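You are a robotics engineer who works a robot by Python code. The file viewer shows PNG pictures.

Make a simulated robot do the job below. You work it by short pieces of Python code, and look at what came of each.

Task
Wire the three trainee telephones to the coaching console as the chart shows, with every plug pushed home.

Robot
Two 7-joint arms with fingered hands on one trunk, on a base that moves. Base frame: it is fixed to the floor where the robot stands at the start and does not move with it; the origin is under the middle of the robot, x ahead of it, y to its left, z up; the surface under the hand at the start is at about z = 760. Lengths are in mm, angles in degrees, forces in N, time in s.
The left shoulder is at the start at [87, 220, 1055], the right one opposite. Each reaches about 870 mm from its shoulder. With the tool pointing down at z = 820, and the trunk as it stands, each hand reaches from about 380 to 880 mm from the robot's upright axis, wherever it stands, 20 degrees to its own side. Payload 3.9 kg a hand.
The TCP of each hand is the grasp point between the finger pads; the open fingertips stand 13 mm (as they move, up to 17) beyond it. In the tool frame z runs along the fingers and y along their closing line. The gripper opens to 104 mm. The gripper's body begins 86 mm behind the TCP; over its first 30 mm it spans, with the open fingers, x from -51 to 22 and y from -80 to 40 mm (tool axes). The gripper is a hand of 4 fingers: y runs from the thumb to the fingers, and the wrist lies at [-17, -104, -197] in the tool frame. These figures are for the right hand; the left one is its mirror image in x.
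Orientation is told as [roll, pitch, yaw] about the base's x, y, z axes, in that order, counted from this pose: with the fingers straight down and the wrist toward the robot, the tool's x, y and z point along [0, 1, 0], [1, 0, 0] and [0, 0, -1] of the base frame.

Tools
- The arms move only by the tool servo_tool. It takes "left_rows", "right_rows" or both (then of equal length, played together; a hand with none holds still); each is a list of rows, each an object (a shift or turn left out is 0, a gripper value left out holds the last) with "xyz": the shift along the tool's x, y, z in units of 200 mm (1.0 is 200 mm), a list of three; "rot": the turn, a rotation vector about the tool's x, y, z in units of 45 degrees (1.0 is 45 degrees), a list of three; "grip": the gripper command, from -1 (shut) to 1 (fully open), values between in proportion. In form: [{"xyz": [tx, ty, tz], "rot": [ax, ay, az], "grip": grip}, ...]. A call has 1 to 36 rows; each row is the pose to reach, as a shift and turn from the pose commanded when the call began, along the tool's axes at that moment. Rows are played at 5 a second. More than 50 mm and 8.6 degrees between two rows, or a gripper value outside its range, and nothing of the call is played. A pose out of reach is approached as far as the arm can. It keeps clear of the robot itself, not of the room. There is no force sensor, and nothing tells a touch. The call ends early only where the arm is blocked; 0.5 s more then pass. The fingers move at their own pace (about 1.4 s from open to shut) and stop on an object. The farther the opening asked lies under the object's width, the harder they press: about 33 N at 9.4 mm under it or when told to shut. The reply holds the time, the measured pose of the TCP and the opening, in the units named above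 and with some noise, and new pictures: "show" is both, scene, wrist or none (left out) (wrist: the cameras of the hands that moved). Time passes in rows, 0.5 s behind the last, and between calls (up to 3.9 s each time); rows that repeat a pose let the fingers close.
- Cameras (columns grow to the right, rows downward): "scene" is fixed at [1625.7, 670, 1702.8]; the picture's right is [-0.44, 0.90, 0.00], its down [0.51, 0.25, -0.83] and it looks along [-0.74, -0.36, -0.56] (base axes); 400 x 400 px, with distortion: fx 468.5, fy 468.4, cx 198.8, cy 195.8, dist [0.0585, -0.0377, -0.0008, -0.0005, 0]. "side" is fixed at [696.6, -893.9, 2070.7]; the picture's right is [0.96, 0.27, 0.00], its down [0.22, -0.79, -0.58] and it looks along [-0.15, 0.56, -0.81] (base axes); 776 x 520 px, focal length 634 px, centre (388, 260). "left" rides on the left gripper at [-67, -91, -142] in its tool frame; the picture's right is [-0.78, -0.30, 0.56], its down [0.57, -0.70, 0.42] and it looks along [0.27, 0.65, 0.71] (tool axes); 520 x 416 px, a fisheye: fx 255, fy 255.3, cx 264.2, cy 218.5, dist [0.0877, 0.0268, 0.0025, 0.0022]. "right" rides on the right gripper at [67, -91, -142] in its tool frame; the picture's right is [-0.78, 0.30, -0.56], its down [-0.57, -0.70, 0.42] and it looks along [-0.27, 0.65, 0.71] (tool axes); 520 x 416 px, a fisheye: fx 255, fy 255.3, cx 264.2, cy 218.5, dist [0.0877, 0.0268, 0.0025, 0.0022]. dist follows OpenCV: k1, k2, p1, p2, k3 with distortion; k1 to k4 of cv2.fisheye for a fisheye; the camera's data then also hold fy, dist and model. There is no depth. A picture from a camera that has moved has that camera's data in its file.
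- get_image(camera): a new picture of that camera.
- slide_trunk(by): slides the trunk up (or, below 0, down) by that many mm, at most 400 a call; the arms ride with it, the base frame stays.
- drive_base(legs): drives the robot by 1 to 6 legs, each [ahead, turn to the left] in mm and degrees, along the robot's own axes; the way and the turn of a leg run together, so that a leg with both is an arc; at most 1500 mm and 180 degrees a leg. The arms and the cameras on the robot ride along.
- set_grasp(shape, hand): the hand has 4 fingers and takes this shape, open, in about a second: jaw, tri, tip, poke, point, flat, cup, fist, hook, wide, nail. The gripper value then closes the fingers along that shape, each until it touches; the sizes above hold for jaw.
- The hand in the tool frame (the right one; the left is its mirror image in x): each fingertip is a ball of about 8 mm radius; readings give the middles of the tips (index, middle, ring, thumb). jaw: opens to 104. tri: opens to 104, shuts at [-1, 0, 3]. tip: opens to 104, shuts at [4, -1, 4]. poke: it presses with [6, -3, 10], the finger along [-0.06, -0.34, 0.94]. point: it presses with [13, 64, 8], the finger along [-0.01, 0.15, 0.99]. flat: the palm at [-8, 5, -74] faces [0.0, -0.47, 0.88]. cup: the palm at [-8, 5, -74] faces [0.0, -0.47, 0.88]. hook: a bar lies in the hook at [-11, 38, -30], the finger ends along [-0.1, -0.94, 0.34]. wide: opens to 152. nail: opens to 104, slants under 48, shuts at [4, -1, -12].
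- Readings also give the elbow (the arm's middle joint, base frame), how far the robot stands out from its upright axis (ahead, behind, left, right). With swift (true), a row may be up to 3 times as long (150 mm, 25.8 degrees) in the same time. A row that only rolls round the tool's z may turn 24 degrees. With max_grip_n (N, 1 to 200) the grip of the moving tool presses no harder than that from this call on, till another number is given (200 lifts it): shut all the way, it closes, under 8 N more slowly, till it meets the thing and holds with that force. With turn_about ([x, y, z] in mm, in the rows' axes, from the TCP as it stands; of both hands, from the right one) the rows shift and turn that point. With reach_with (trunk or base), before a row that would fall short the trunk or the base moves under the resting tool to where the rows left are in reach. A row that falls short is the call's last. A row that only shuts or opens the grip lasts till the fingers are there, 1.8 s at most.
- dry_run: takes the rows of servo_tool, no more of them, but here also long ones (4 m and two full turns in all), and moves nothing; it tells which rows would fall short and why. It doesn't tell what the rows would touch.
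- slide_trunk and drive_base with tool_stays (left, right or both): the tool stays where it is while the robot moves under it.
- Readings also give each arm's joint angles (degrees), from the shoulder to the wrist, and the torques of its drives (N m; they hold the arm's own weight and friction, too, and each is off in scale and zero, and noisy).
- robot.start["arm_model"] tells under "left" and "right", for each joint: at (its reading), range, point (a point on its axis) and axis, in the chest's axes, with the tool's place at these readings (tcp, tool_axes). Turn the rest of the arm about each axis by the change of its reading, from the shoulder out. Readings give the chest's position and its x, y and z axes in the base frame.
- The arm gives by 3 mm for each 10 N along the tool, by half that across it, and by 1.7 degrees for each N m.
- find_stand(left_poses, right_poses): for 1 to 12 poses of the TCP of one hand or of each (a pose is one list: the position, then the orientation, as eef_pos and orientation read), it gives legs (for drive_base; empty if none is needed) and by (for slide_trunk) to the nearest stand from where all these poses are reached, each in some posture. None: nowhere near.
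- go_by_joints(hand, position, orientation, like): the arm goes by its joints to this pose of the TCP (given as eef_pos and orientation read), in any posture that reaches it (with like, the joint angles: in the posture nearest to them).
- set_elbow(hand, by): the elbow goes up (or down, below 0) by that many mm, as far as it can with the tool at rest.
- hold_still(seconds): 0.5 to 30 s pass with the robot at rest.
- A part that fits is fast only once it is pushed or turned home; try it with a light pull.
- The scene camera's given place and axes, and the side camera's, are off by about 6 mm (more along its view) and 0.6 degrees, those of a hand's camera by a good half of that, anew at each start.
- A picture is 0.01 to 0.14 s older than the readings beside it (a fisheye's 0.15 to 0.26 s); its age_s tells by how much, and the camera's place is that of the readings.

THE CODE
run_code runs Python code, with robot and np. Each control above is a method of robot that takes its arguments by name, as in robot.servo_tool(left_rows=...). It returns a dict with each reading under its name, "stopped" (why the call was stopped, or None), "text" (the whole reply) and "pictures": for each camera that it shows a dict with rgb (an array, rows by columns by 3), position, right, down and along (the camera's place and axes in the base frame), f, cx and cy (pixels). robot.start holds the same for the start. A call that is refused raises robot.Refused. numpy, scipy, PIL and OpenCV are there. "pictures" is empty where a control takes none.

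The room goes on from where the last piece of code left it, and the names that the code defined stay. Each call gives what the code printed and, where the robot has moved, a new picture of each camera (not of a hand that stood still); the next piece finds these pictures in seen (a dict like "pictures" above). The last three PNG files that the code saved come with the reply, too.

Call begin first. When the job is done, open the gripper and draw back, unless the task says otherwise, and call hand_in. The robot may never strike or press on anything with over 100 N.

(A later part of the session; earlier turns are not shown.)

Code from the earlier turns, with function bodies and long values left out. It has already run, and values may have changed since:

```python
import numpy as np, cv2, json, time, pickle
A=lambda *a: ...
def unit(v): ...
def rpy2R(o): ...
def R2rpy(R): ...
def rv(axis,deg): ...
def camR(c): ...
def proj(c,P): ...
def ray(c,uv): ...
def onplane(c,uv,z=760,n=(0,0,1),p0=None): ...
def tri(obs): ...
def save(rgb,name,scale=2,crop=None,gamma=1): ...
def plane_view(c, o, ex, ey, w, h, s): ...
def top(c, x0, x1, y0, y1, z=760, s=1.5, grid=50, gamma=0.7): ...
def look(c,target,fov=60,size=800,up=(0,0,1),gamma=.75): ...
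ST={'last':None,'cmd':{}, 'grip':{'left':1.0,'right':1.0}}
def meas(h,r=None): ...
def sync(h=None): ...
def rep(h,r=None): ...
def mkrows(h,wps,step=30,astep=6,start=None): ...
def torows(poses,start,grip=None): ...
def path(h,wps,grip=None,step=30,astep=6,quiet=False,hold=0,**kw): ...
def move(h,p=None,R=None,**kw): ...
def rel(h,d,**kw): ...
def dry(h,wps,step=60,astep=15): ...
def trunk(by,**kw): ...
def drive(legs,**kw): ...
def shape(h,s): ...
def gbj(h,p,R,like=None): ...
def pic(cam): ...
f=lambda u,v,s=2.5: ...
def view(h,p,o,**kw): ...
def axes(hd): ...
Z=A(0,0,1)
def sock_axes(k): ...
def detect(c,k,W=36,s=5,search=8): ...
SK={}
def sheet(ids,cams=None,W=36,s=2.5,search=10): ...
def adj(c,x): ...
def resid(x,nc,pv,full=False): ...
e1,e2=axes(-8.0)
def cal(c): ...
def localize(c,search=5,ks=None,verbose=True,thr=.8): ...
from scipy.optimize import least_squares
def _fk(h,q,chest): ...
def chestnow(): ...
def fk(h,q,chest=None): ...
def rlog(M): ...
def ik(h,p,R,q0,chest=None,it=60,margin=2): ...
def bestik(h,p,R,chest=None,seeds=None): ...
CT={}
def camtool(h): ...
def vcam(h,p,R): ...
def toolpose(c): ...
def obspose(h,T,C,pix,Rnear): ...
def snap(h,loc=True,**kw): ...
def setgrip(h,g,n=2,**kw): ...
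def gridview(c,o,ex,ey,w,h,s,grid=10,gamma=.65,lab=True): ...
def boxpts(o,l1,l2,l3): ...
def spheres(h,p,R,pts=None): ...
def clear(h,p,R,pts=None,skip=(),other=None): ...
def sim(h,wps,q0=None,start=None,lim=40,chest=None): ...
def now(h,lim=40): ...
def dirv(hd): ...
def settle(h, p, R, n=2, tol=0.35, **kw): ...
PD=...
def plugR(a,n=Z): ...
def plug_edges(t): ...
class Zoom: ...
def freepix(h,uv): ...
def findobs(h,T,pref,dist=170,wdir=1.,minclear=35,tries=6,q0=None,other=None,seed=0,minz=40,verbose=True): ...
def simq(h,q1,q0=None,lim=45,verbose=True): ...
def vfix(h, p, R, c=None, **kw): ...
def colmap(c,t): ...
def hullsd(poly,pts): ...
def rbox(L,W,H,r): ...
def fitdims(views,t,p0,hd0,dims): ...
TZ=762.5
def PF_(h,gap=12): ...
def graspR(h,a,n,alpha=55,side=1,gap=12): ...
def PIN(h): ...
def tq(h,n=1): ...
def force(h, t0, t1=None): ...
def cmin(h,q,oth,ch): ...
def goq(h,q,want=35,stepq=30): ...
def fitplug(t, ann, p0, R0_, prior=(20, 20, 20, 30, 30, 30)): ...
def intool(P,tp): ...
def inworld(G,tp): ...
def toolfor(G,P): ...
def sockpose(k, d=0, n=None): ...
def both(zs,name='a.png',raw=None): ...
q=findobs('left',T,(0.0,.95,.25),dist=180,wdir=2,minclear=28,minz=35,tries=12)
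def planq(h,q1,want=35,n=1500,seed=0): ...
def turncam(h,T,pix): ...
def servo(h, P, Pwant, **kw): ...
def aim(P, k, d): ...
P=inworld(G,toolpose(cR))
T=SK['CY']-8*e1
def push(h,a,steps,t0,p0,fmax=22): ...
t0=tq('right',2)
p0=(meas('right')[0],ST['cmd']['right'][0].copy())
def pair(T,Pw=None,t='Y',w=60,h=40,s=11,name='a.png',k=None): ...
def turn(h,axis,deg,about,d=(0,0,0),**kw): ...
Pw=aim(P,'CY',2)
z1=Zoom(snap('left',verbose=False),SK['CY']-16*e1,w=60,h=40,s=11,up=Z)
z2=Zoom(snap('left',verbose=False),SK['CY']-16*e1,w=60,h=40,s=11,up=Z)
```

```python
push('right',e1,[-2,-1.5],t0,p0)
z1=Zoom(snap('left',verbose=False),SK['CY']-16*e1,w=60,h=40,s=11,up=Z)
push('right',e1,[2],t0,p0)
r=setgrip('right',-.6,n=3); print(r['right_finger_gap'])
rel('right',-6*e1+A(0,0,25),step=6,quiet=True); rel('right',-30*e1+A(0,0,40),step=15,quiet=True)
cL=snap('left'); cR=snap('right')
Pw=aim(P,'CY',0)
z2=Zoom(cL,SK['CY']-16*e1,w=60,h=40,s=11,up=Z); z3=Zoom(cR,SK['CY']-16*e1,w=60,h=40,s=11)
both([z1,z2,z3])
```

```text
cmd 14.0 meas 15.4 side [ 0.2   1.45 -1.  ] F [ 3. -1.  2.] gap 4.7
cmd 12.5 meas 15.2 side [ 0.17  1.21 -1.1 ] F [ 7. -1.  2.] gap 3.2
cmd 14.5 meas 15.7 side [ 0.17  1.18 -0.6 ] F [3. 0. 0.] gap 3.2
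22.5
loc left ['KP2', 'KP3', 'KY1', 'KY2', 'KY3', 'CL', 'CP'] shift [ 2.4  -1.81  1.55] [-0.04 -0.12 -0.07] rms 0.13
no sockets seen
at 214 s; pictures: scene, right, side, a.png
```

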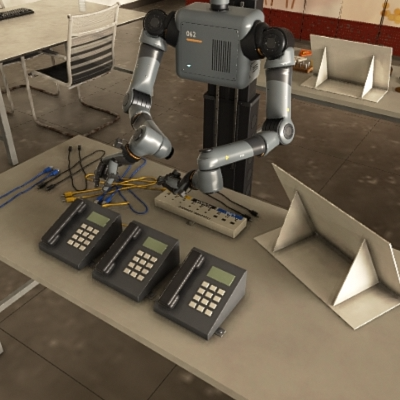

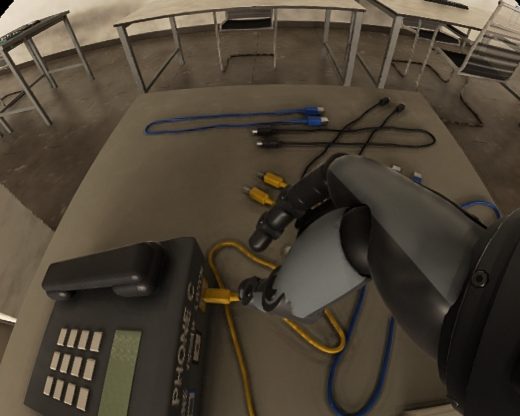

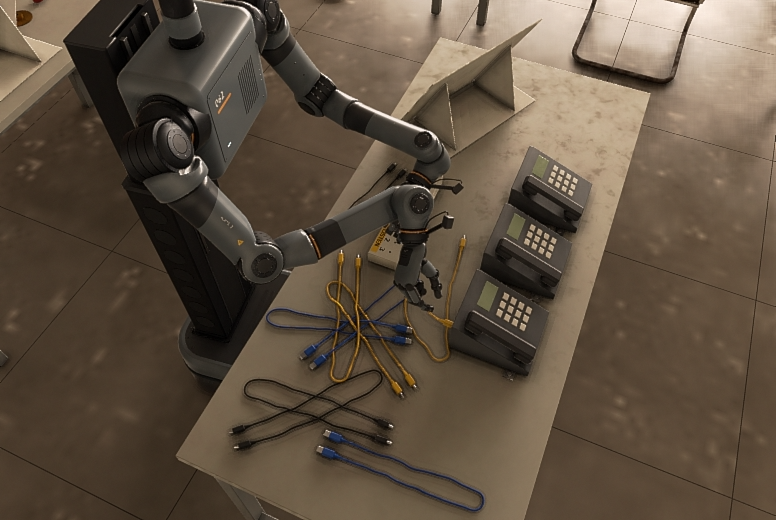

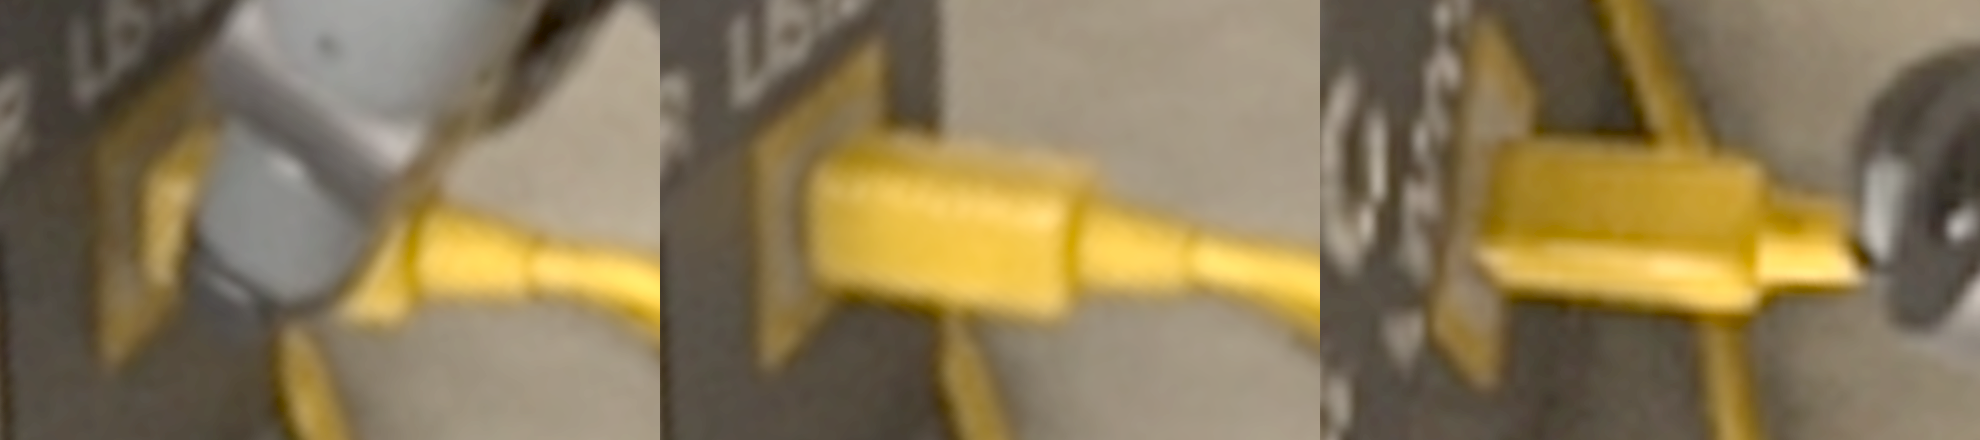

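```python
lib15=r'''
def colmap(c,t):
    g=c['rgb'].astype(float); R_,G_,B_=g[...,0],g[...,1],g[...,2]
    if t=='Y': return np.clip(((R_-B_)/(R_+12)-.33)/.42,0,1)
    if t=='L': return np.clip(((B_-R_)/(B_+R_+20)+.06)/.30,0,1)
    L_=g.mean(2); bg=cv2.medianBlur(L_.astype(np.uint8),41).astype(float)
    return np.clip((.85-L_/(bg+1))/.45,0,1)
def fitflat(cs,t,xy,hd,rng=8,drng=15,z=None):
    # a plug that lies on the table: front-face centre and heading
    d=PD[t]; z=z or TZ+d['H']/2; V=rbox(d['L'],d['W'],d['H'],1.5); data=[]
    for c in cs:
        uv=proj(c,A(xy[0],xy[1],z)-dirv(hd)*d['L']/2); px=np.linalg.norm(c['position']-A(xy[0],xy[1],z))/255; r=int((22+rng)/px*1.3)
        U,W=np.meshgrid(np.arange(max(0,int(uv[0])-r),min(520,int(uv[0])+r)),np.arange(max(0,int(uv[1])-r),min(416,int(uv[1])+r)))
        data.append((c,np.stack([U.ravel(),W.ravel()],1).astype(float),colmap(c,t)[W.ravel(),U.ravel()],px))
    def model(x,c,pts,px):
        R=plugR(dirv(x[2])); p=A(x[0],x[1],z); sd=hullsd(proj(c,V@R.T+p),pts)
        a,b=proj(c,A([p-R[:,0]*d['L'],p-R[:,0]*(d['L']+10)])); tt=np.clip((pts-a)@(b-a)/((b-a)@(b-a)),0,1)
        return sd,np.linalg.norm(pts-a-tt[:,None]*(b-a),axis=1)-3.2/px
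    def score(x):
        s=0
        for c,pts,y,px in data:
            sd,sb=model(x,c,pts,px); m=np.minimum(sd,sb); s+=y[m<0].mean()-y[(m>0)&(sd<3/px)].mean()
        return s/len(data)
    cand=[A(xy[0]+dx,xy[1]+dy,hd+dh) for dx in np.arange(-rng,rng+.1,max(2,rng/4)) for dy in np.arange(-rng,rng+.1,max(2,rng/4)) for dh in np.linspace(-drng,drng,5)]
    x=max(cand,key=score)
    for it in range(2):
        ms=[]
        for c,pts,y,px in data:
            sd,sb=model(x,c,pts,px); ms.append((np.minimum(sd,sb)<3/px))
        def res(x): return np.concatenate([1/(1+np.exp(np.clip(np.minimum(*model(x,c,pts[m],px))/.6,-30,30)))-y[m] for (c,pts,y,px),m in zip(data,ms)])
        x=least_squares(res,x,loss='soft_l1',f_scale=.2).x
    sc=score(x); print('flat fit',x,'score %.2f'%sc)
    return (A(x[0],x[1],z),plugR(dirv(x[2]))),sc
def hdg(P): return np.degrees(np.arctan2(P[1][1,0],P[1][0,0]))
def flat(t,x,y,hd): return (A(x,y,TZ+PD[t]['H']/2),plugR(dirv(hd)))
def grasppose(h,t,P,back=17,alpha=55,side=1):
    R=graspR(h,P[1][:,0],Z,alpha,side,PD[t]['W']-3); pin=P[0]-P[1][:,0]*back; pin[2]=771.7
    return pin-R@PIN(h),R
def lookpose(h,t,P,**kw):
    p,R=grasppose(h,t,P,**kw); return p-P[1][:,0]*40+A(0,0,35),R
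def openfor(t): return -.6 if t!='L' else -.54
def grab(h,t,P,press=1.5,N=30,name='b.png',**kw):
    p,R=grasppose(h,t,P,**kw)
    vfix(h,p+A(0,0,22),R,step=12); vfix(h,p+A(0,0,5),R,step=6); t0=tq(h)
    c=snap(h,verbose=False); z0=Zoom(c,P[0]-P[1][:,0]*10,w=64,h=48,s=8).plug(t,*P).tips(h,toolpose(c))
    vfix(h,p-A(0,0,press),R,c,step=2); print('F',force(h,t0))
    r=setgrip(h,-1,n=6,max_grip_n=8); g1=r[h+'_finger_gap']
    r=setgrip(h,-1,n=3,max_grip_n=N); g2=r[h+'_finger_gap']
    c=snap(h,verbose=False); tp=toolpose(c); G=intool(P,tp); print('tool off',tp[0]-p)
    z1=Zoom(c,P[0]-P[1][:,0]*10,w=64,h=48,s=8).plug(t,*P)
    rel(h,(0,0,14),step=4,quiet=True); rel(h,(0,0,30),step=10,quiet=True)
    c=snap(h,verbose=False); Pn=inworld(G,toolpose(c)); z2=Zoom(c,Pn[0]-Pn[1][:,0]*10,w=64,h=48,s=8).plug(t,*Pn)
    print('gaps',g1,g2,ST['last'][h+'_finger_gap']); both([z0,z1,z2],name)
    return G
def servo(h,P,Pwant,**kw):
    D=Pwant[1]@P[1].T; pc,Rc=ST['cmd'][h]
    print('servo d',Pwant[0]-P[0],np.degrees(rlog(D)))
    return move(h,Pwant[0]+D@(pc-P[0]),D@Rc,quiet=True,hold=1,**kw)
'''
open('lib15.py','w').write(lib15); exec(lib15)
QPARK={'left':A([35,73,-2,130,76,-90,47]),'right':A([45,85,-25,116,70,-76,45])}
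goq('left',QPARK['left'])
P2=flat('Y',622.6,101.6,89)
pk,Rk=lookpose('right','Y',P2); pg,Rg=grasppose('right','Y',P2)
wps=[((560,-140,920),None),(pk+A(-20,-60,80),Rk),(pk,Rk)]
sim('right',wps+[(pg+A(0,0,22),Rg),(pg,Rg)])
path('right',wps)
c=snap('right'); P2,sc=fitflat([c],'Y',P2[0],hdg(P2))
both([Zoom(c,P2[0]-P2[1][:,0]*10,w=80,h=60,s=7).plug('Y',*P2)])
```

```text
goq vias 1 clear 25
left t 218.1 pos [ 518.9  239.  1229.5] rpy [-7.4 -2.6 -7. ] gap 0.0 err [0.16 0.79 0.87] [-0.27  0.16  0.1 ] 
   q [ 35.1  82.5  -4.9 130.   81.6 -81.7  48.3] elbow [ 177.1  495.2 1248.3] stopped None
sim right maxerr 0 minmargin 4 q [ 34.  12. -59.  67.   6. -41. 102.] {'phoneB': (13, 'hand2'), 'hsB': (18, 'hand2'), 'phoneC': (14, 'hand4'), 'table': (13, 'hand11')}
right t 223.6 pos [621.4  38.  807.4] rpy [ 34.5   8.2 -17.6] gap 22.5 err [ 0.53 -1.37  0.26] [ 0.25 -0.   -0.21] 
   q [ 27.5  15.4 -48.9  78.6   8.5 -47.7  90.1] elbow [ 231.1 -264.8 1004.9] stopped None
loc right ['AP', 'AY', 'BL', 'BP', 'BY'] shift [ 0.48  0.51 -0.81] [ 0.   -0.07  0.04] rms 0.06
flat fit [622.33 100.61  89.67] score 0.73
at 224 s; pictures: scene, right, left, side, a.png
```

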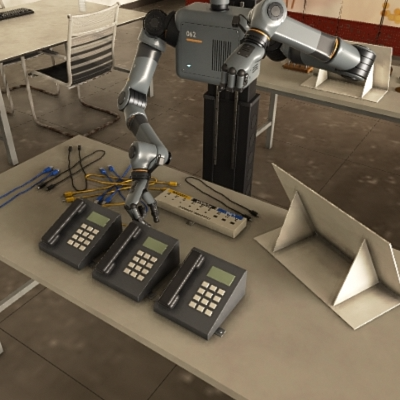

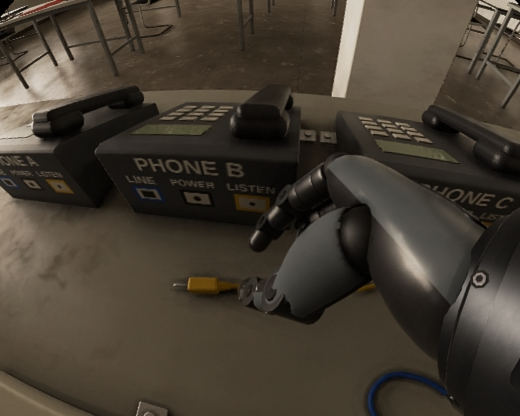

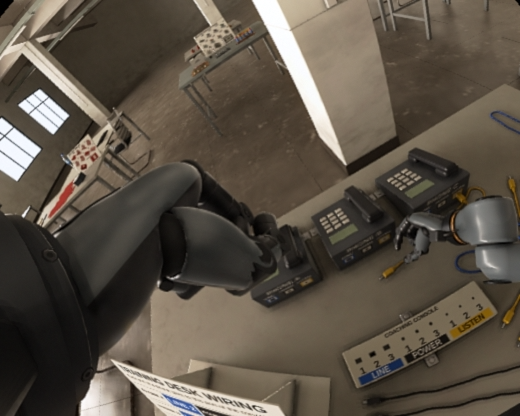

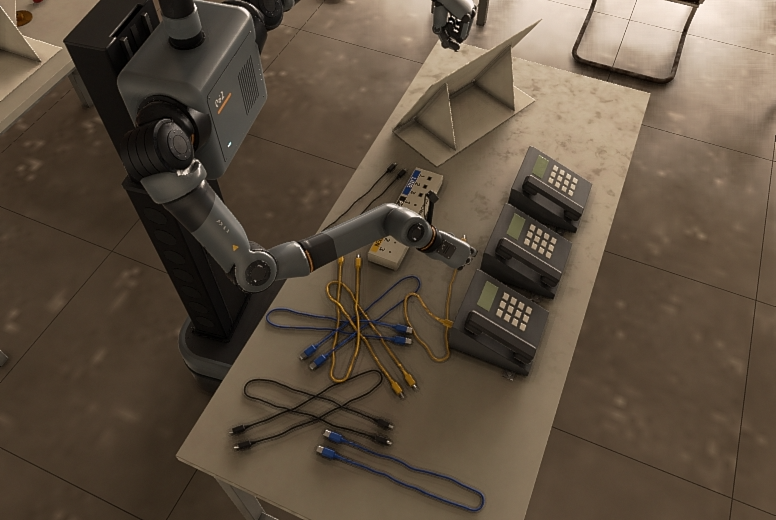

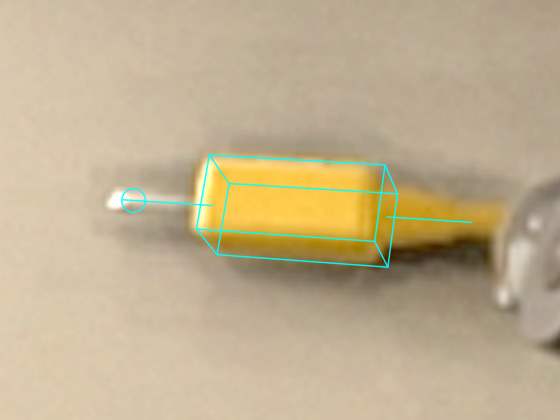

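```python
P2=(P2[0]+1.2*P2[1][:,0],P2[1])
G=grab('right','Y',P2)
for az in (180,200,220,240):
    pI,RI=toolfor(G,sockpose('KY2',40,n=dirv(az-8))); print(az,pI,R2rpy(RI))
    sim('right',[(A(580,30,900),None),(pI+A(0,0,50),RI),(pI-A(0,0,40),RI)],lim=30)
```

```text
vfix d [ -0.5   40.97 -14.36] [-0.1  -0.02  0.87]
vfix d [  0.16  -0.54 -17.72] [ 0.3   0.05 -0.14]
vfix d [ 0.27  0.02 -5.03] [-0.14 -0.1  -0.16]
F [-0.43 -1.48  4.51]
tool off [-0.22  2.32  2.02]
gaps 7.5 5.5 5.7
180 [453.89  26.17 854.23] [-53.08 -16.47  73.6 ]
sim right maxerr 0 minmargin 27 q [ 28.  40. -88.  99. -61. -46.  60.] {'console': (4, 'hand5')}
200 [454.26  24.08 854.23] [-53.08 -16.47  93.6 ]
sim right maxerr 0 minmargin 30 q [  23.   47.  -72.   97. -100.  -14.   90.] {'console': (4, 'hand5')}
220 [455.33  22.24 854.23] [-53.08 -16.47 113.6 ]
sim right maxerr 0 minmargin 34 q [  6.  35. -48.  90. -57.  28.  23.] {'console': (4, 'hand5')}
240 [456.97  20.88 854.23] [-53.08 -16.47 133.6 ]
sim right maxerr 0 minmargin 37 q [ 20.  38. -56.  79. -46.  48.  16.] {'console': (4, 'hand5')}
at 235 s; pictures: scene, right, side, b.png
```

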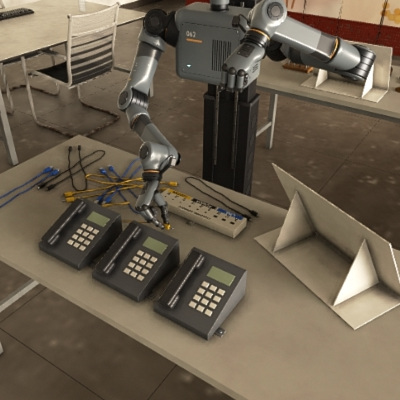

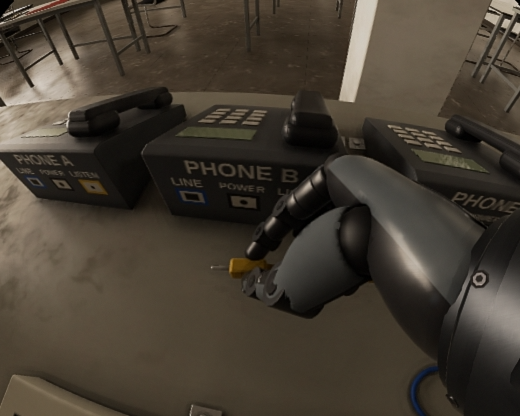

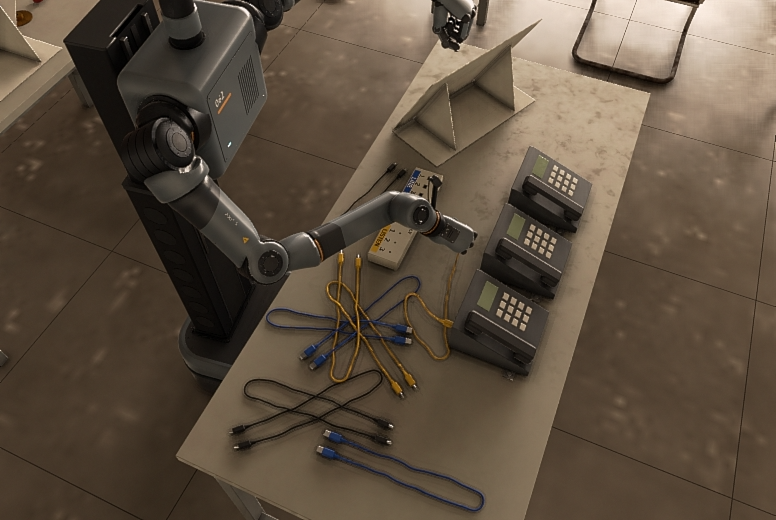

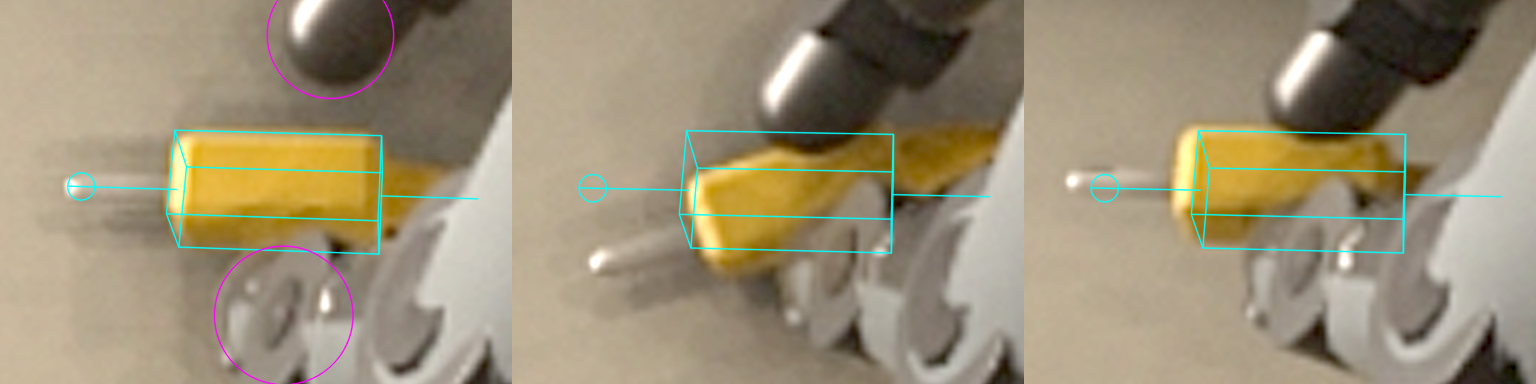

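```python
G=(G[0]+G[1]@A(2.5,0,0),G[1]@rv((0,1,0),-4))
pI,RI=toolfor(G,sockpose('KY2',30,n=dirv(200-8)))
wps=[(A(590,30,890),None),(pI+A(20,0,60),RI),(pI,RI)]
r=dry('right',wps)
if 'every row' in r['text']:
    path('right',wps,step=20,astep=5); now('right')
    T=SK['KY2']+25*Z
    q=findobs('left',T,(0.15,.85,.5),dist=160,minclear=35); goq('left',q)
    cR=snap('right'); cL=snap('left'); P=inworld(G,toolpose(cR))
    zl=Zoom(cL,T,w=60,h=70,s=9,up=Z); zr=Zoom(cR,T,w=60,h=70,s=9,up=Z); a=np.hstack([zl.im,zr.im])
    save(np.hstack([a,zl.plug('Y',*P).im[:,130:-130],zr.plug('Y',*P).im[:,130:-130]]),'a.png',1)
```

```text
13 every row is in reach
right fingertips at the last pose, as now bent (base frame): [[452.0, 34.0, 841.0], [412.0, 6.0, 885.0], [418.0, -2.0, 902.0], [456.0, 11.0, 840.0]]
right t 242.9 pos [453.3  23.3 845.5] rpy [-57.1 -17.   94.6] gap 6.2 err [ 0.55 -0.45 -0.75] [-0.02  0.11 -0.16] 
   q [ 21.   48.8 -69.7 101.6 -96.7 -15.1  83.7] elbow [ 178.3 -419.  1056.6] stopped None
right clear {'console': (35, 'hand5')}
obs left cost 0.8 q [ 27.  46. -51.  98.  33. -39.  -0.] cam [459. 156. 934.] d 173 dir [-0.01  0.75  0.66] pix [475.  45.] {'phoneB': (47, 'hand11')}
left t 244.8 pos [ 598.7  109.7 1243.8] rpy [-18.7 -26.1 -23.5] gap 0.0 err [-0.93 -0.68  0.03] [ 0.19 -0.08 -0.01] 
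   q [ 63.2  85.4 -48.3 124.7  75.2 -33.1  47.5] elbow [ 208.5  480.8 1295.1] stopped None
[ 40.35  56.4  -14.46 122.47  65.09 -61.11  35.6 ]
Traceback (most recent call last):
  File "code43", line 9, in <module>
    q=findobs('left',T,(0.15,.85,.5),dist=160,minclear=35); goq('left',q)
                                                            ~~~^^^^^^^^^^
RuntimeError: joint move off plan
at 245 s; pictures: scene, right, left, side
```

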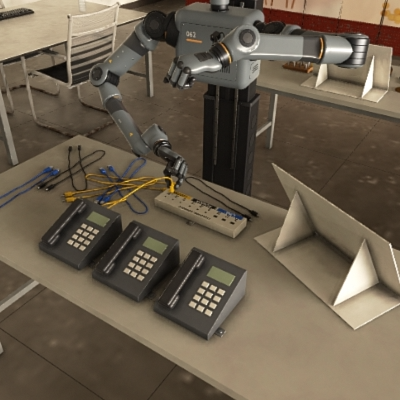

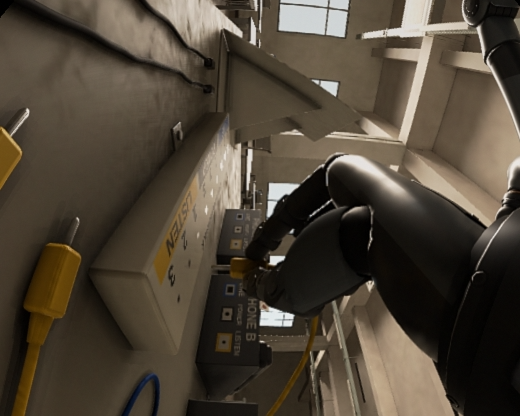

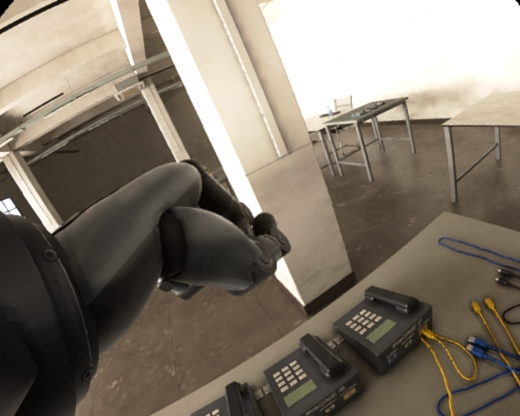

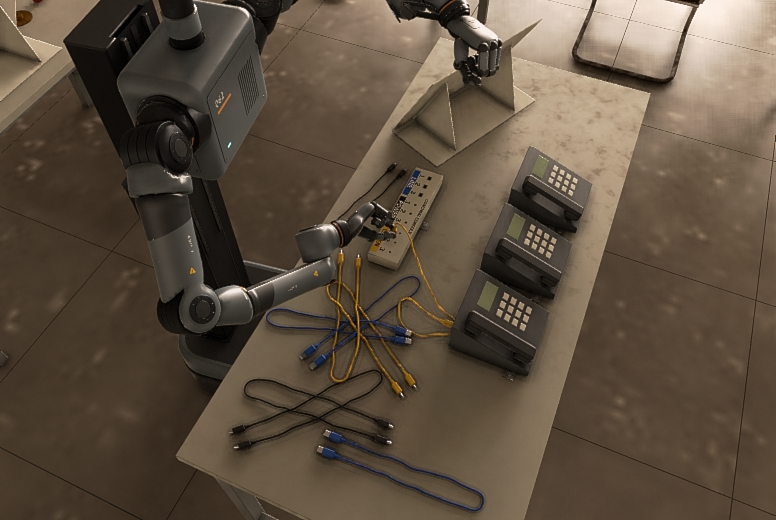

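```python
lib16=r'''
def goq(h,q,want=35,stepq=25,tries=4):
    for k in range(tries):
        vs,w=planq(h,q,want,seed=k); cur=A(ST['last'][h+'_joint angles']); off=False
        for v in vs:
            n=int(np.ceil(np.abs(v-cur).max()/stepq))
            for i in range(1,n+1):
                qq=cur+(v-cur)*i/n; p,R,_,_=fk(h,qq)
                r=robot.go_by_joints(hand=h,position=[float(x) for x in p],orientation=[float(x) for x in R2rpy(R)],like=[float(x) for x in qq]); ST['last']=r; ST['cmd'][h]=(p,R)
                if r['stopped']: rep(h); sync(h); raise RuntimeError('joint move stopped')
                if np.abs(A(r[h+'_joint angles'])-qq).max()>15: print('off plan',np.round(qq),r[h+'_joint angles']); off=True; break
            if off: break
            cur=v
        if not off: break
    print('goq vias',len(vs)-1,'clear %.0f'%w); rep(h); now(h,30)
'''
open('lib16.py','w').write(lib16); exec(lib16)
p,R=meas('right'); print('cam',p+R@CT['right'][0], clear('right',p-30*Z,R))
goq('left',q)
cR=snap('right'); cL=snap('left'); P=inworld(G,toolpose(cR))
zl=Zoom(cL,T,w=60,h=70,s=9,up=Z); zr=Zoom(cR,T,w=60,h=70,s=9,up=Z); a=np.hstack([zl.im,zr.im])
save(np.hstack([a,zl.plug('Y',*P).im[:,130:-130],zr.plug('Y',*P).im[:,130:-130]]),'a.png',1)
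```

```text
cam [306.76 -81.62 841.69] {'chart': (262, 'hand1'), 'console': (5, 'hand5'), 'phoneA': (222, 'hand0'), 'hsA': (227, 'hand0'), 'phoneB': (211, 'hand5'), 'hsB': (216, 'hand5'), 'phoneC': (211, 'hand5'), 'hsC': (216, 'hand5'), 'table': (23, 'hand18'), 'other': (371, 'hand13/hand5')}
goq vias 2 clear 30
left t 249.8 pos [605.6 147.1 818.2] rpy [ 16.1  -3.7 -51.2] gap 0.0 err [ 0.22  0.5  -1.37] [-0.18  0.16  0.14] 
   q [ 26.2  45.8 -50.5  97.7  33.9 -39.2  -0.9] elbow [ 214.6  404.3 1064.8] stopped None
left clear {}
loc right ['AL', 'AP', 'AY', 'BL', 'BP', 'BY'] shift [0.08 0.41 0.62] [-0.    0.05 -0.04] rms 0.04
loc left ['KL3', 'KP1', 'KP2', 'KP3', 'KY1', 'KY2', 'AY', 'BY', 'CL', 'CP'] shift [1.23 0.33 0.15] [0.04 0.11 0.1 ] rms 0.23
at 251 s; pictures: scene, left, side, a.png
```

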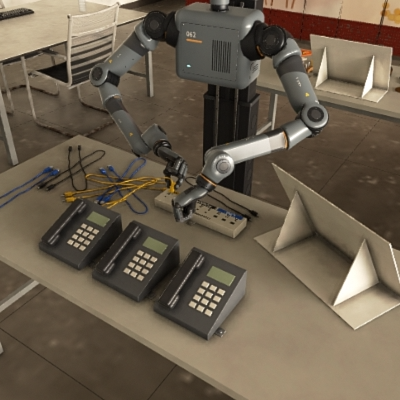

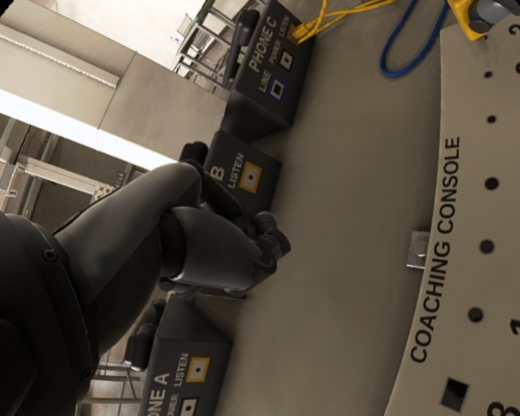

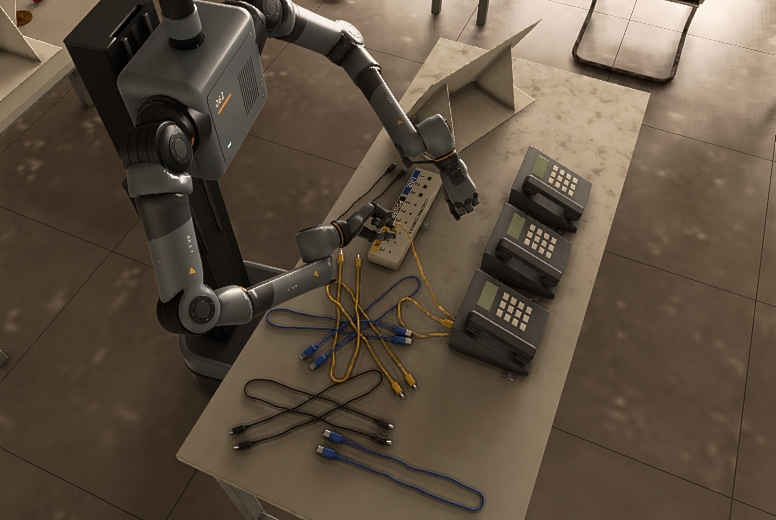

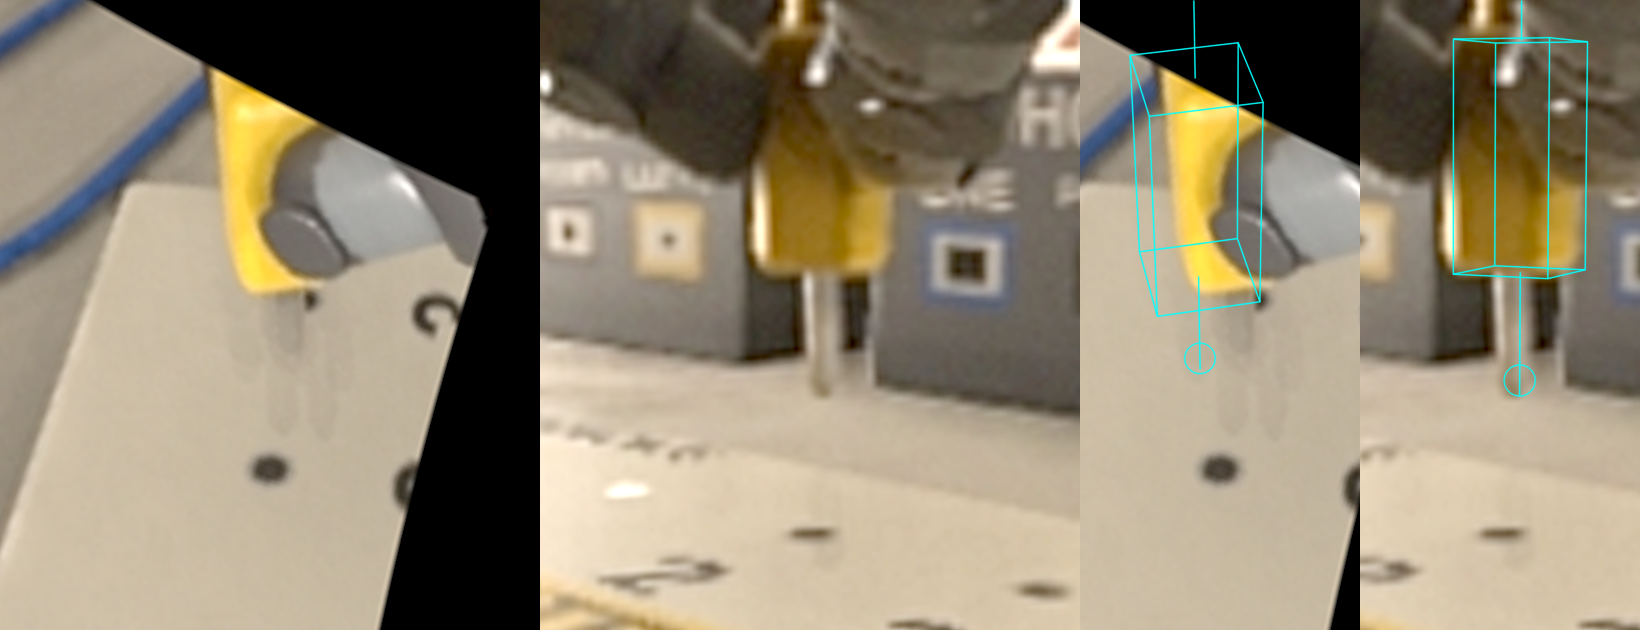

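```python
lib17=r'''
def freepix(h,uv):
    u=uv[0] if h=='left' else 528-uv[0]; v=uv[1]
    return min(u-45,480-u,v-50,370-v,max(u-310,160-v+(u-200)*.35 if u>200 else 135-v),(u*-.7+v*.7+262))
def turncam(h,T,pix):
    p,R=ST['cmd'][h]; C=p+R@CT[h][0]; return obspose(h,T,C,pix,R)
def look2(h,t,G,T=None,w=54,hh=64,s=10,name='a.png',up=None,k=None):
    # both cameras on the plug that hand h holds; raw on top, estimate drawn beside
    o='left' if h=='right' else 'right'
    cw=snap(h); co=snap(o); tp=toolpose(cw); P=inworld(G,tp); T=P[0]-P[1][:,0]*6 if T is None else T
    zs=[Zoom(c,T,w=w,h=hh,s=s,up=(Z if up is None else up) if abs(unit(T-c['position'])[2])<.9 or up is not None else P[1][:,1]) for c in (co,cw)]
    a=np.hstack([z.im for z in zs])
    for z in zs:
        z.plug(t,*P)
        if k: z.ball(SK[k],2.3,(255,0,0))
    b=np.hstack([z.im for z in zs]); b=cv2.resize(b,None,fx=.6,fy=.6,interpolation=cv2.INTER_AREA); b=np.vstack([b,np.zeros((a.shape[0]-b.shape[0],b.shape[1],3),np.uint8)])
    save(np.hstack([a,b]),name,1)
    for z in zs: print('pred',z.c['cam'],{n:np.round(z.px(P[0]+P[1][:,0]*d)).tolist() for n,d in (('tip',PD[t]['nl']-(1.75 if t=='Y' else 0)),('base',0),('rear',-PD[t]['L']),('boot',-PD[t]['L']-10))})
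    return zs[0],zs[1],P,tp
'''
open('lib17.py','w').write(lib17); exec(lib17)
pL,RL=turncam('left',SK['KY2']+30*Z,(430,110)); sim('left',[(pL,RL)],lim=60)
q=findobs('left',T,(0.25,.85,.45),dist=160,minclear=35); goq('left',q)
zo,zw,P,tp=look2('right','Y',G)
```

```text
sim left maxerr 0 minmargin 47 q [ 33.  47. -56.  95.  61. -34. -16.] {'chart': (42, 'fore'), 'console': (43, 'hand7'), 'phoneB': (52, 'hand11'), 'hsB': (57, 'hand11'), 'table': (49, 'hand6')}
obs left cost 1.4 q [ 28.  46. -52.  98.  47. -32.  -9.] cam [453. 147. 932.] d 165 dir [-0.04  0.73  0.68] pix [456. 116.] {}
goq vias 0 clear 29
left t 251.8 pos [594.5 102.1 819.6] rpy [ 10.5 -10.3 -57.3] gap 0.0 err [-0.56 -0.1  -0.34] [ 0.24  0.2  -0.08] 
   q [ 28.2  45.8 -53.   97.6  46.8 -31.5  -9. ] elbow [ 218.9  402.3 1067.5] stopped None
left clear {}
loc right ['AL', 'AP', 'AY', 'BL', 'BP', 'BY'] shift [0.02 0.24 0.69] [-0.01  0.06 -0.04] rms 0.06
loc left ['KP1', 'KP2', 'KP3', 'KY1', 'KY2', 'BL', 'CL', 'CP'] shift [1.8  0.48 1.03] [0.09 0.01 0.07] rms 0.11
pred left {'tip': [270.0, 450.0], 'base': [270.0, 364.0], 'rear': [269.0, 157.0], 'boot': [268.0, 62.0]}
pred right {'tip': [269.0, 501.0], 'base': [269.0, 379.0], 'rear': [270.0, 124.0], 'boot': [271.0, 22.0]}
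at 253 s; pictures: scene, left, side, a.png
```

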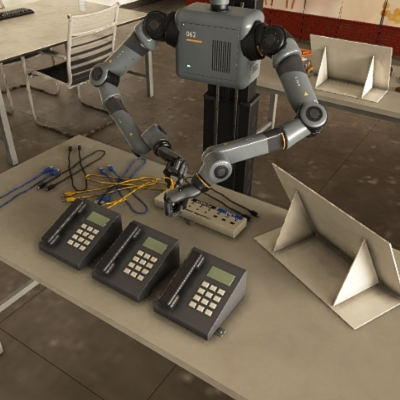

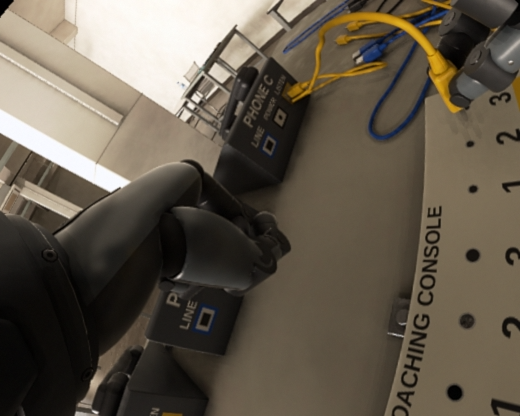

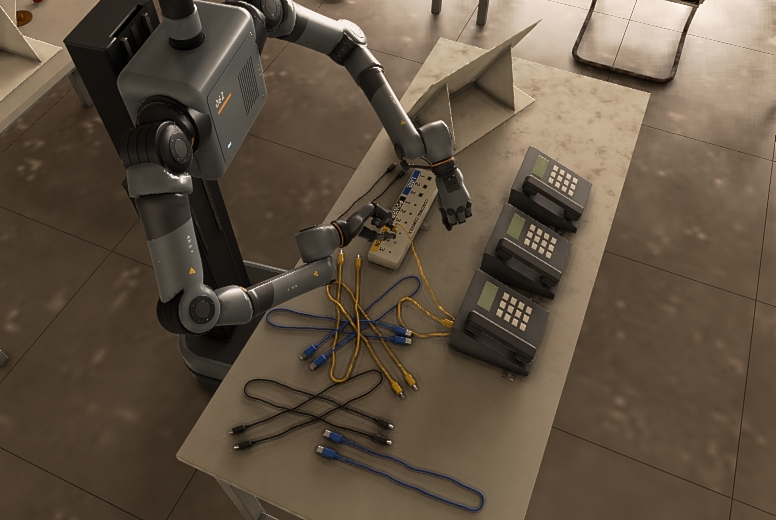

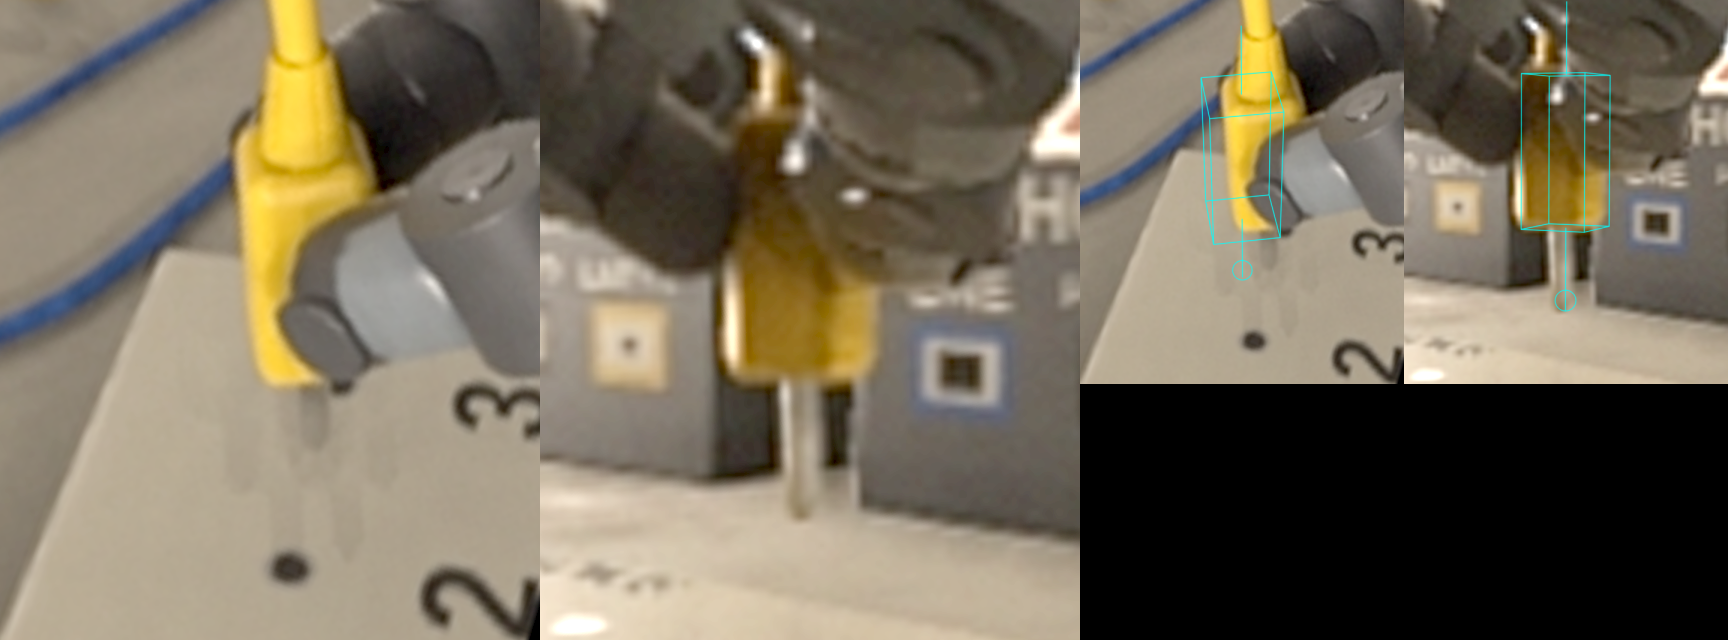

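```python
lib18=r'''
def aim(P,k,d):
    return sockpose(k,d,n=P[1][:,2] if k[1]!='L' else ((Z if P[1][2,2]>0 else -Z) if k[0]!='K' else e1*np.sign(P[1][:,2]@e1)))
def turn(h,axis,deg,about,d=(0,0,0),**kw):
    D=rv(axis,deg); pc,Rc=ST['cmd'][h]; return move(h,A(about)+D@(pc-A(about))+A(d),D@Rc,quiet=True,hold=1,**kw)
def push(h,a,steps,t0,p0,fmax=22,side=None):
    for s in steps:
        rel(h,a*s+(0 if side is None else side*s),quiet=True,hold=1,step=1.5); pm=meas(h)[0]; F=force(h,t0)
        d=pm-p0[0]; print('cmd %.1f meas %.1f'%((ST['cmd'][h][0]-p0[1])@a,d@a),'side',np.round(d-a*(d@a),1),'F',np.round(F),'gap',ST['last'][h+'_finger_gap'])
        if -F@a>fmax: print('force limit'); break
def check(k,Pw,t=None,back=10,w=60,hh=44,s=10,name='a.png',cams=('left','right'),draw=True):
    # both cameras on socket k, the wanted plug pose drawn in the lower row
    t=t or k[1]; n=sock_axes(k)[2]; T=SK[k]+n*back; zs=[]
    for h in cams:
        c=snap(h,verbose=False); d=unit(T-c['position']); up=np.cross(d,n)
        if k[0]=='K': up=up*np.sign(np.cross(d,up)@n)
        elif up[2]<0: up=-up
        zs.append(Zoom(c,T,w=w,h=hh,s=s,up=up))
    a=np.hstack([z.im for z in zs])
    if draw:
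        for z in zs:
            z.plug(t,*Pw); ex,ey,_=sock_axes(k)
            if t=='L': V=[SK[k]+ex*x*6.5+ey*y*4.7 for x,y in((1,1),(1,-1),(-1,-1),(-1,1))]
            else: V=[SK[k]+(ex*np.cos(x)+ey*np.sin(x))*(2.3 if t=='Y' else 3.2) for x in np.arange(12)*np.pi/6]
            for i in range(len(V)): z.line(V[i-1],V[i],(255,0,0))
        a=np.vstack([a,np.hstack([z.im for z in zs])])
    save(a,name,1); return zs
def approach(h,G,k,d,n=2):
    for i in range(n):
        c=snap(h,verbose=False); P=inworld(G,toolpose(c)); Pw=aim(P,k,d)
        if i and 'obs' not in c: print('not localised'); break
        if np.linalg.norm(P[0]-Pw[0])<.3: break
        servo(h,P,Pw,step=5)
    return Pw
def start(h): return tq(h,2),(meas(h)[0],ST['cmd'][h][0].copy())
def pinchoff(h,G): return G[1].T@(PIN(h)+A(0,-2,0)-G[0])
'''
open('lib18.py','w').write(lib18); exec(lib18)
P1=fitplug('Y',[(zo,'tip',312,432),(zo,'rear',301,143),(zo,'boot',297,58,1),(zw,'tip',259,503),(zw,'base',260,378)],*P,prior=(3,3,4,5,8,3))
G=intool(P1,tp); print('pinch in plug frame',pinchoff('right',G))
Pw=approach('right',G,'KY2',17)
zs=check('KY2',Pw)
```

```text
fit dx [-0.62  1.    4.28 -0.02 -2.57  0.35] res mm [ 0.1  0.2 -0.   0.1 -0.   0.   0.1 -0.1  0.2 -0.1]
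pinch in plug frame [-15.39   1.2    3.48]
servo d [  1.65   3.06 -13.44] [ 0.76 -2.68 -0.  ]
servo d [ 0.19  0.71 -0.81] [0.02 0.12 0.  ]
at 257 s; pictures: scene, right, side, a.png
```

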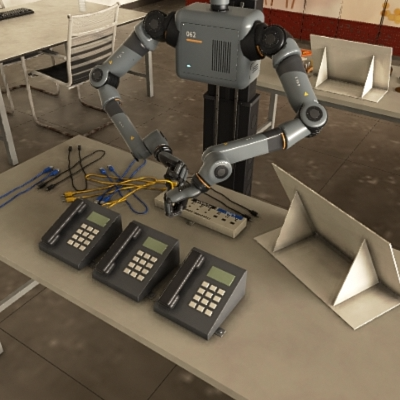

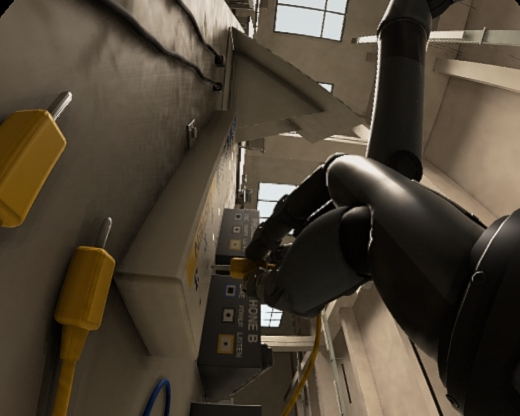

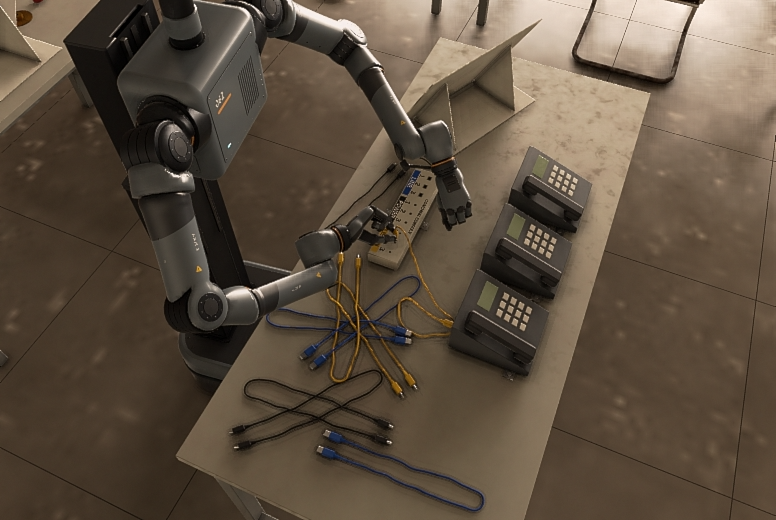

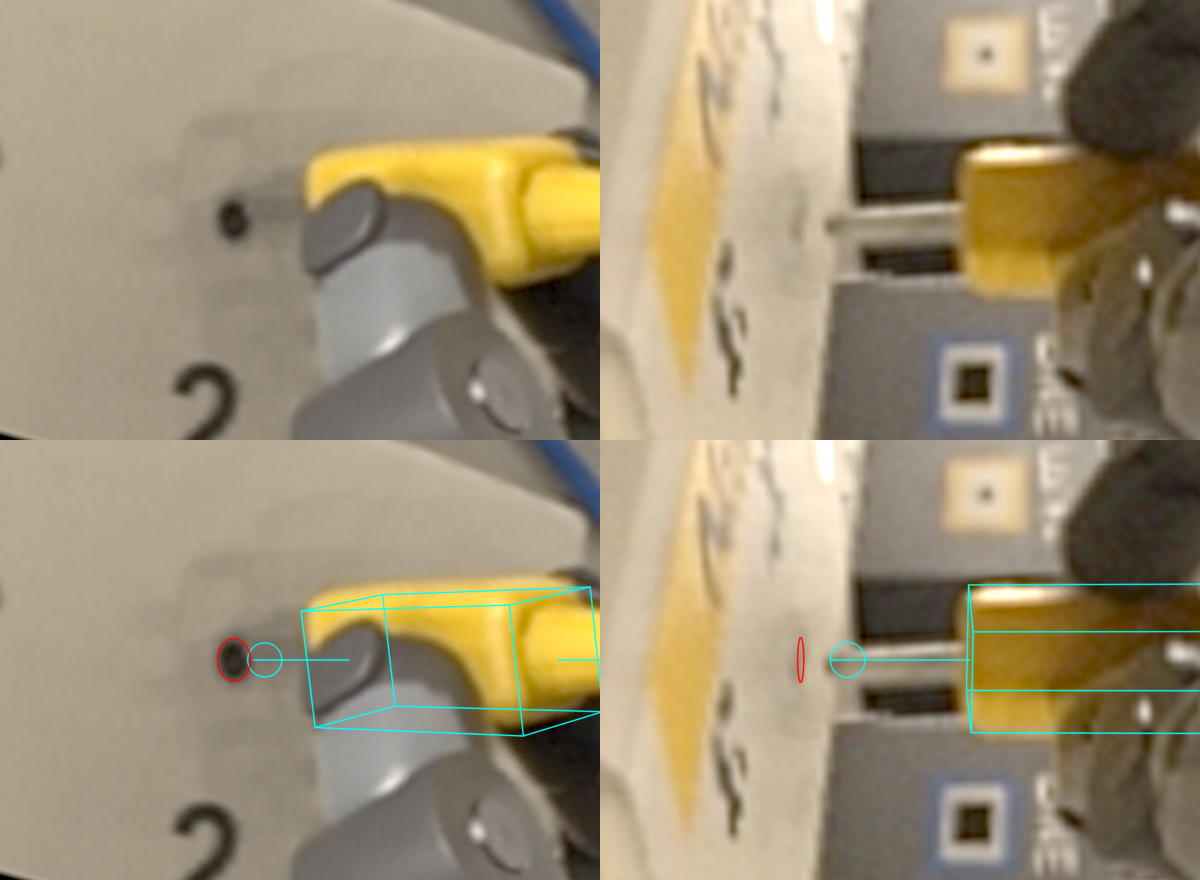

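```python
lib19=r'''
def nudge(h,zs,offs,k):
    # offs: for each view, how many px the plug lies BELOW the wanted line
    n=sock_axes(k)[2]; M=A([z.ey for z in zs]+[n]); d=np.linalg.solve(M,A([-o/z.s for o,z in zip(offs,zs)]+[0])); print('nudge',d); rel(h,d,quiet=True,hold=1)
'''
open('lib19.py','w').write(lib19); exec(lib19)
nudge('right',zs,[-13,3],'KY2')
t0,p0=start('right'); a=-Z; nn=Pw[1][:,2]
push('right',a,[3,3],t0,p0)
push('right',a,[3,3,3],t0,p0,side=-nn*.15)
zs=check('KY2',aim(Pw,'KY2',5))
```

```text
nudge [-1.28 -0.54  0.  ]
cmd 3.0 meas 1.5 side [0.5 0.1 0. ] F [-0.  0.  1.] gap 5.9
cmd 6.0 meas 2.8 side [-0.6  1.   0. ] F [0. 1. 1.] gap 5.9
cmd 9.0 meas 6.7 side [-1.8  1.   0. ] F [-2.  0.  3.] gap 5.1
cmd 12.0 meas 8.6 side [-1.5  3.5  0. ] F [-1.  1.  5.] gap 4.2
cmd 15.0 meas 10.1 side [-1.9  1.9  0. ] F [-2. -1.  7.] gap 4.2
at 264 s; pictures: scene, right, side, a.png
```

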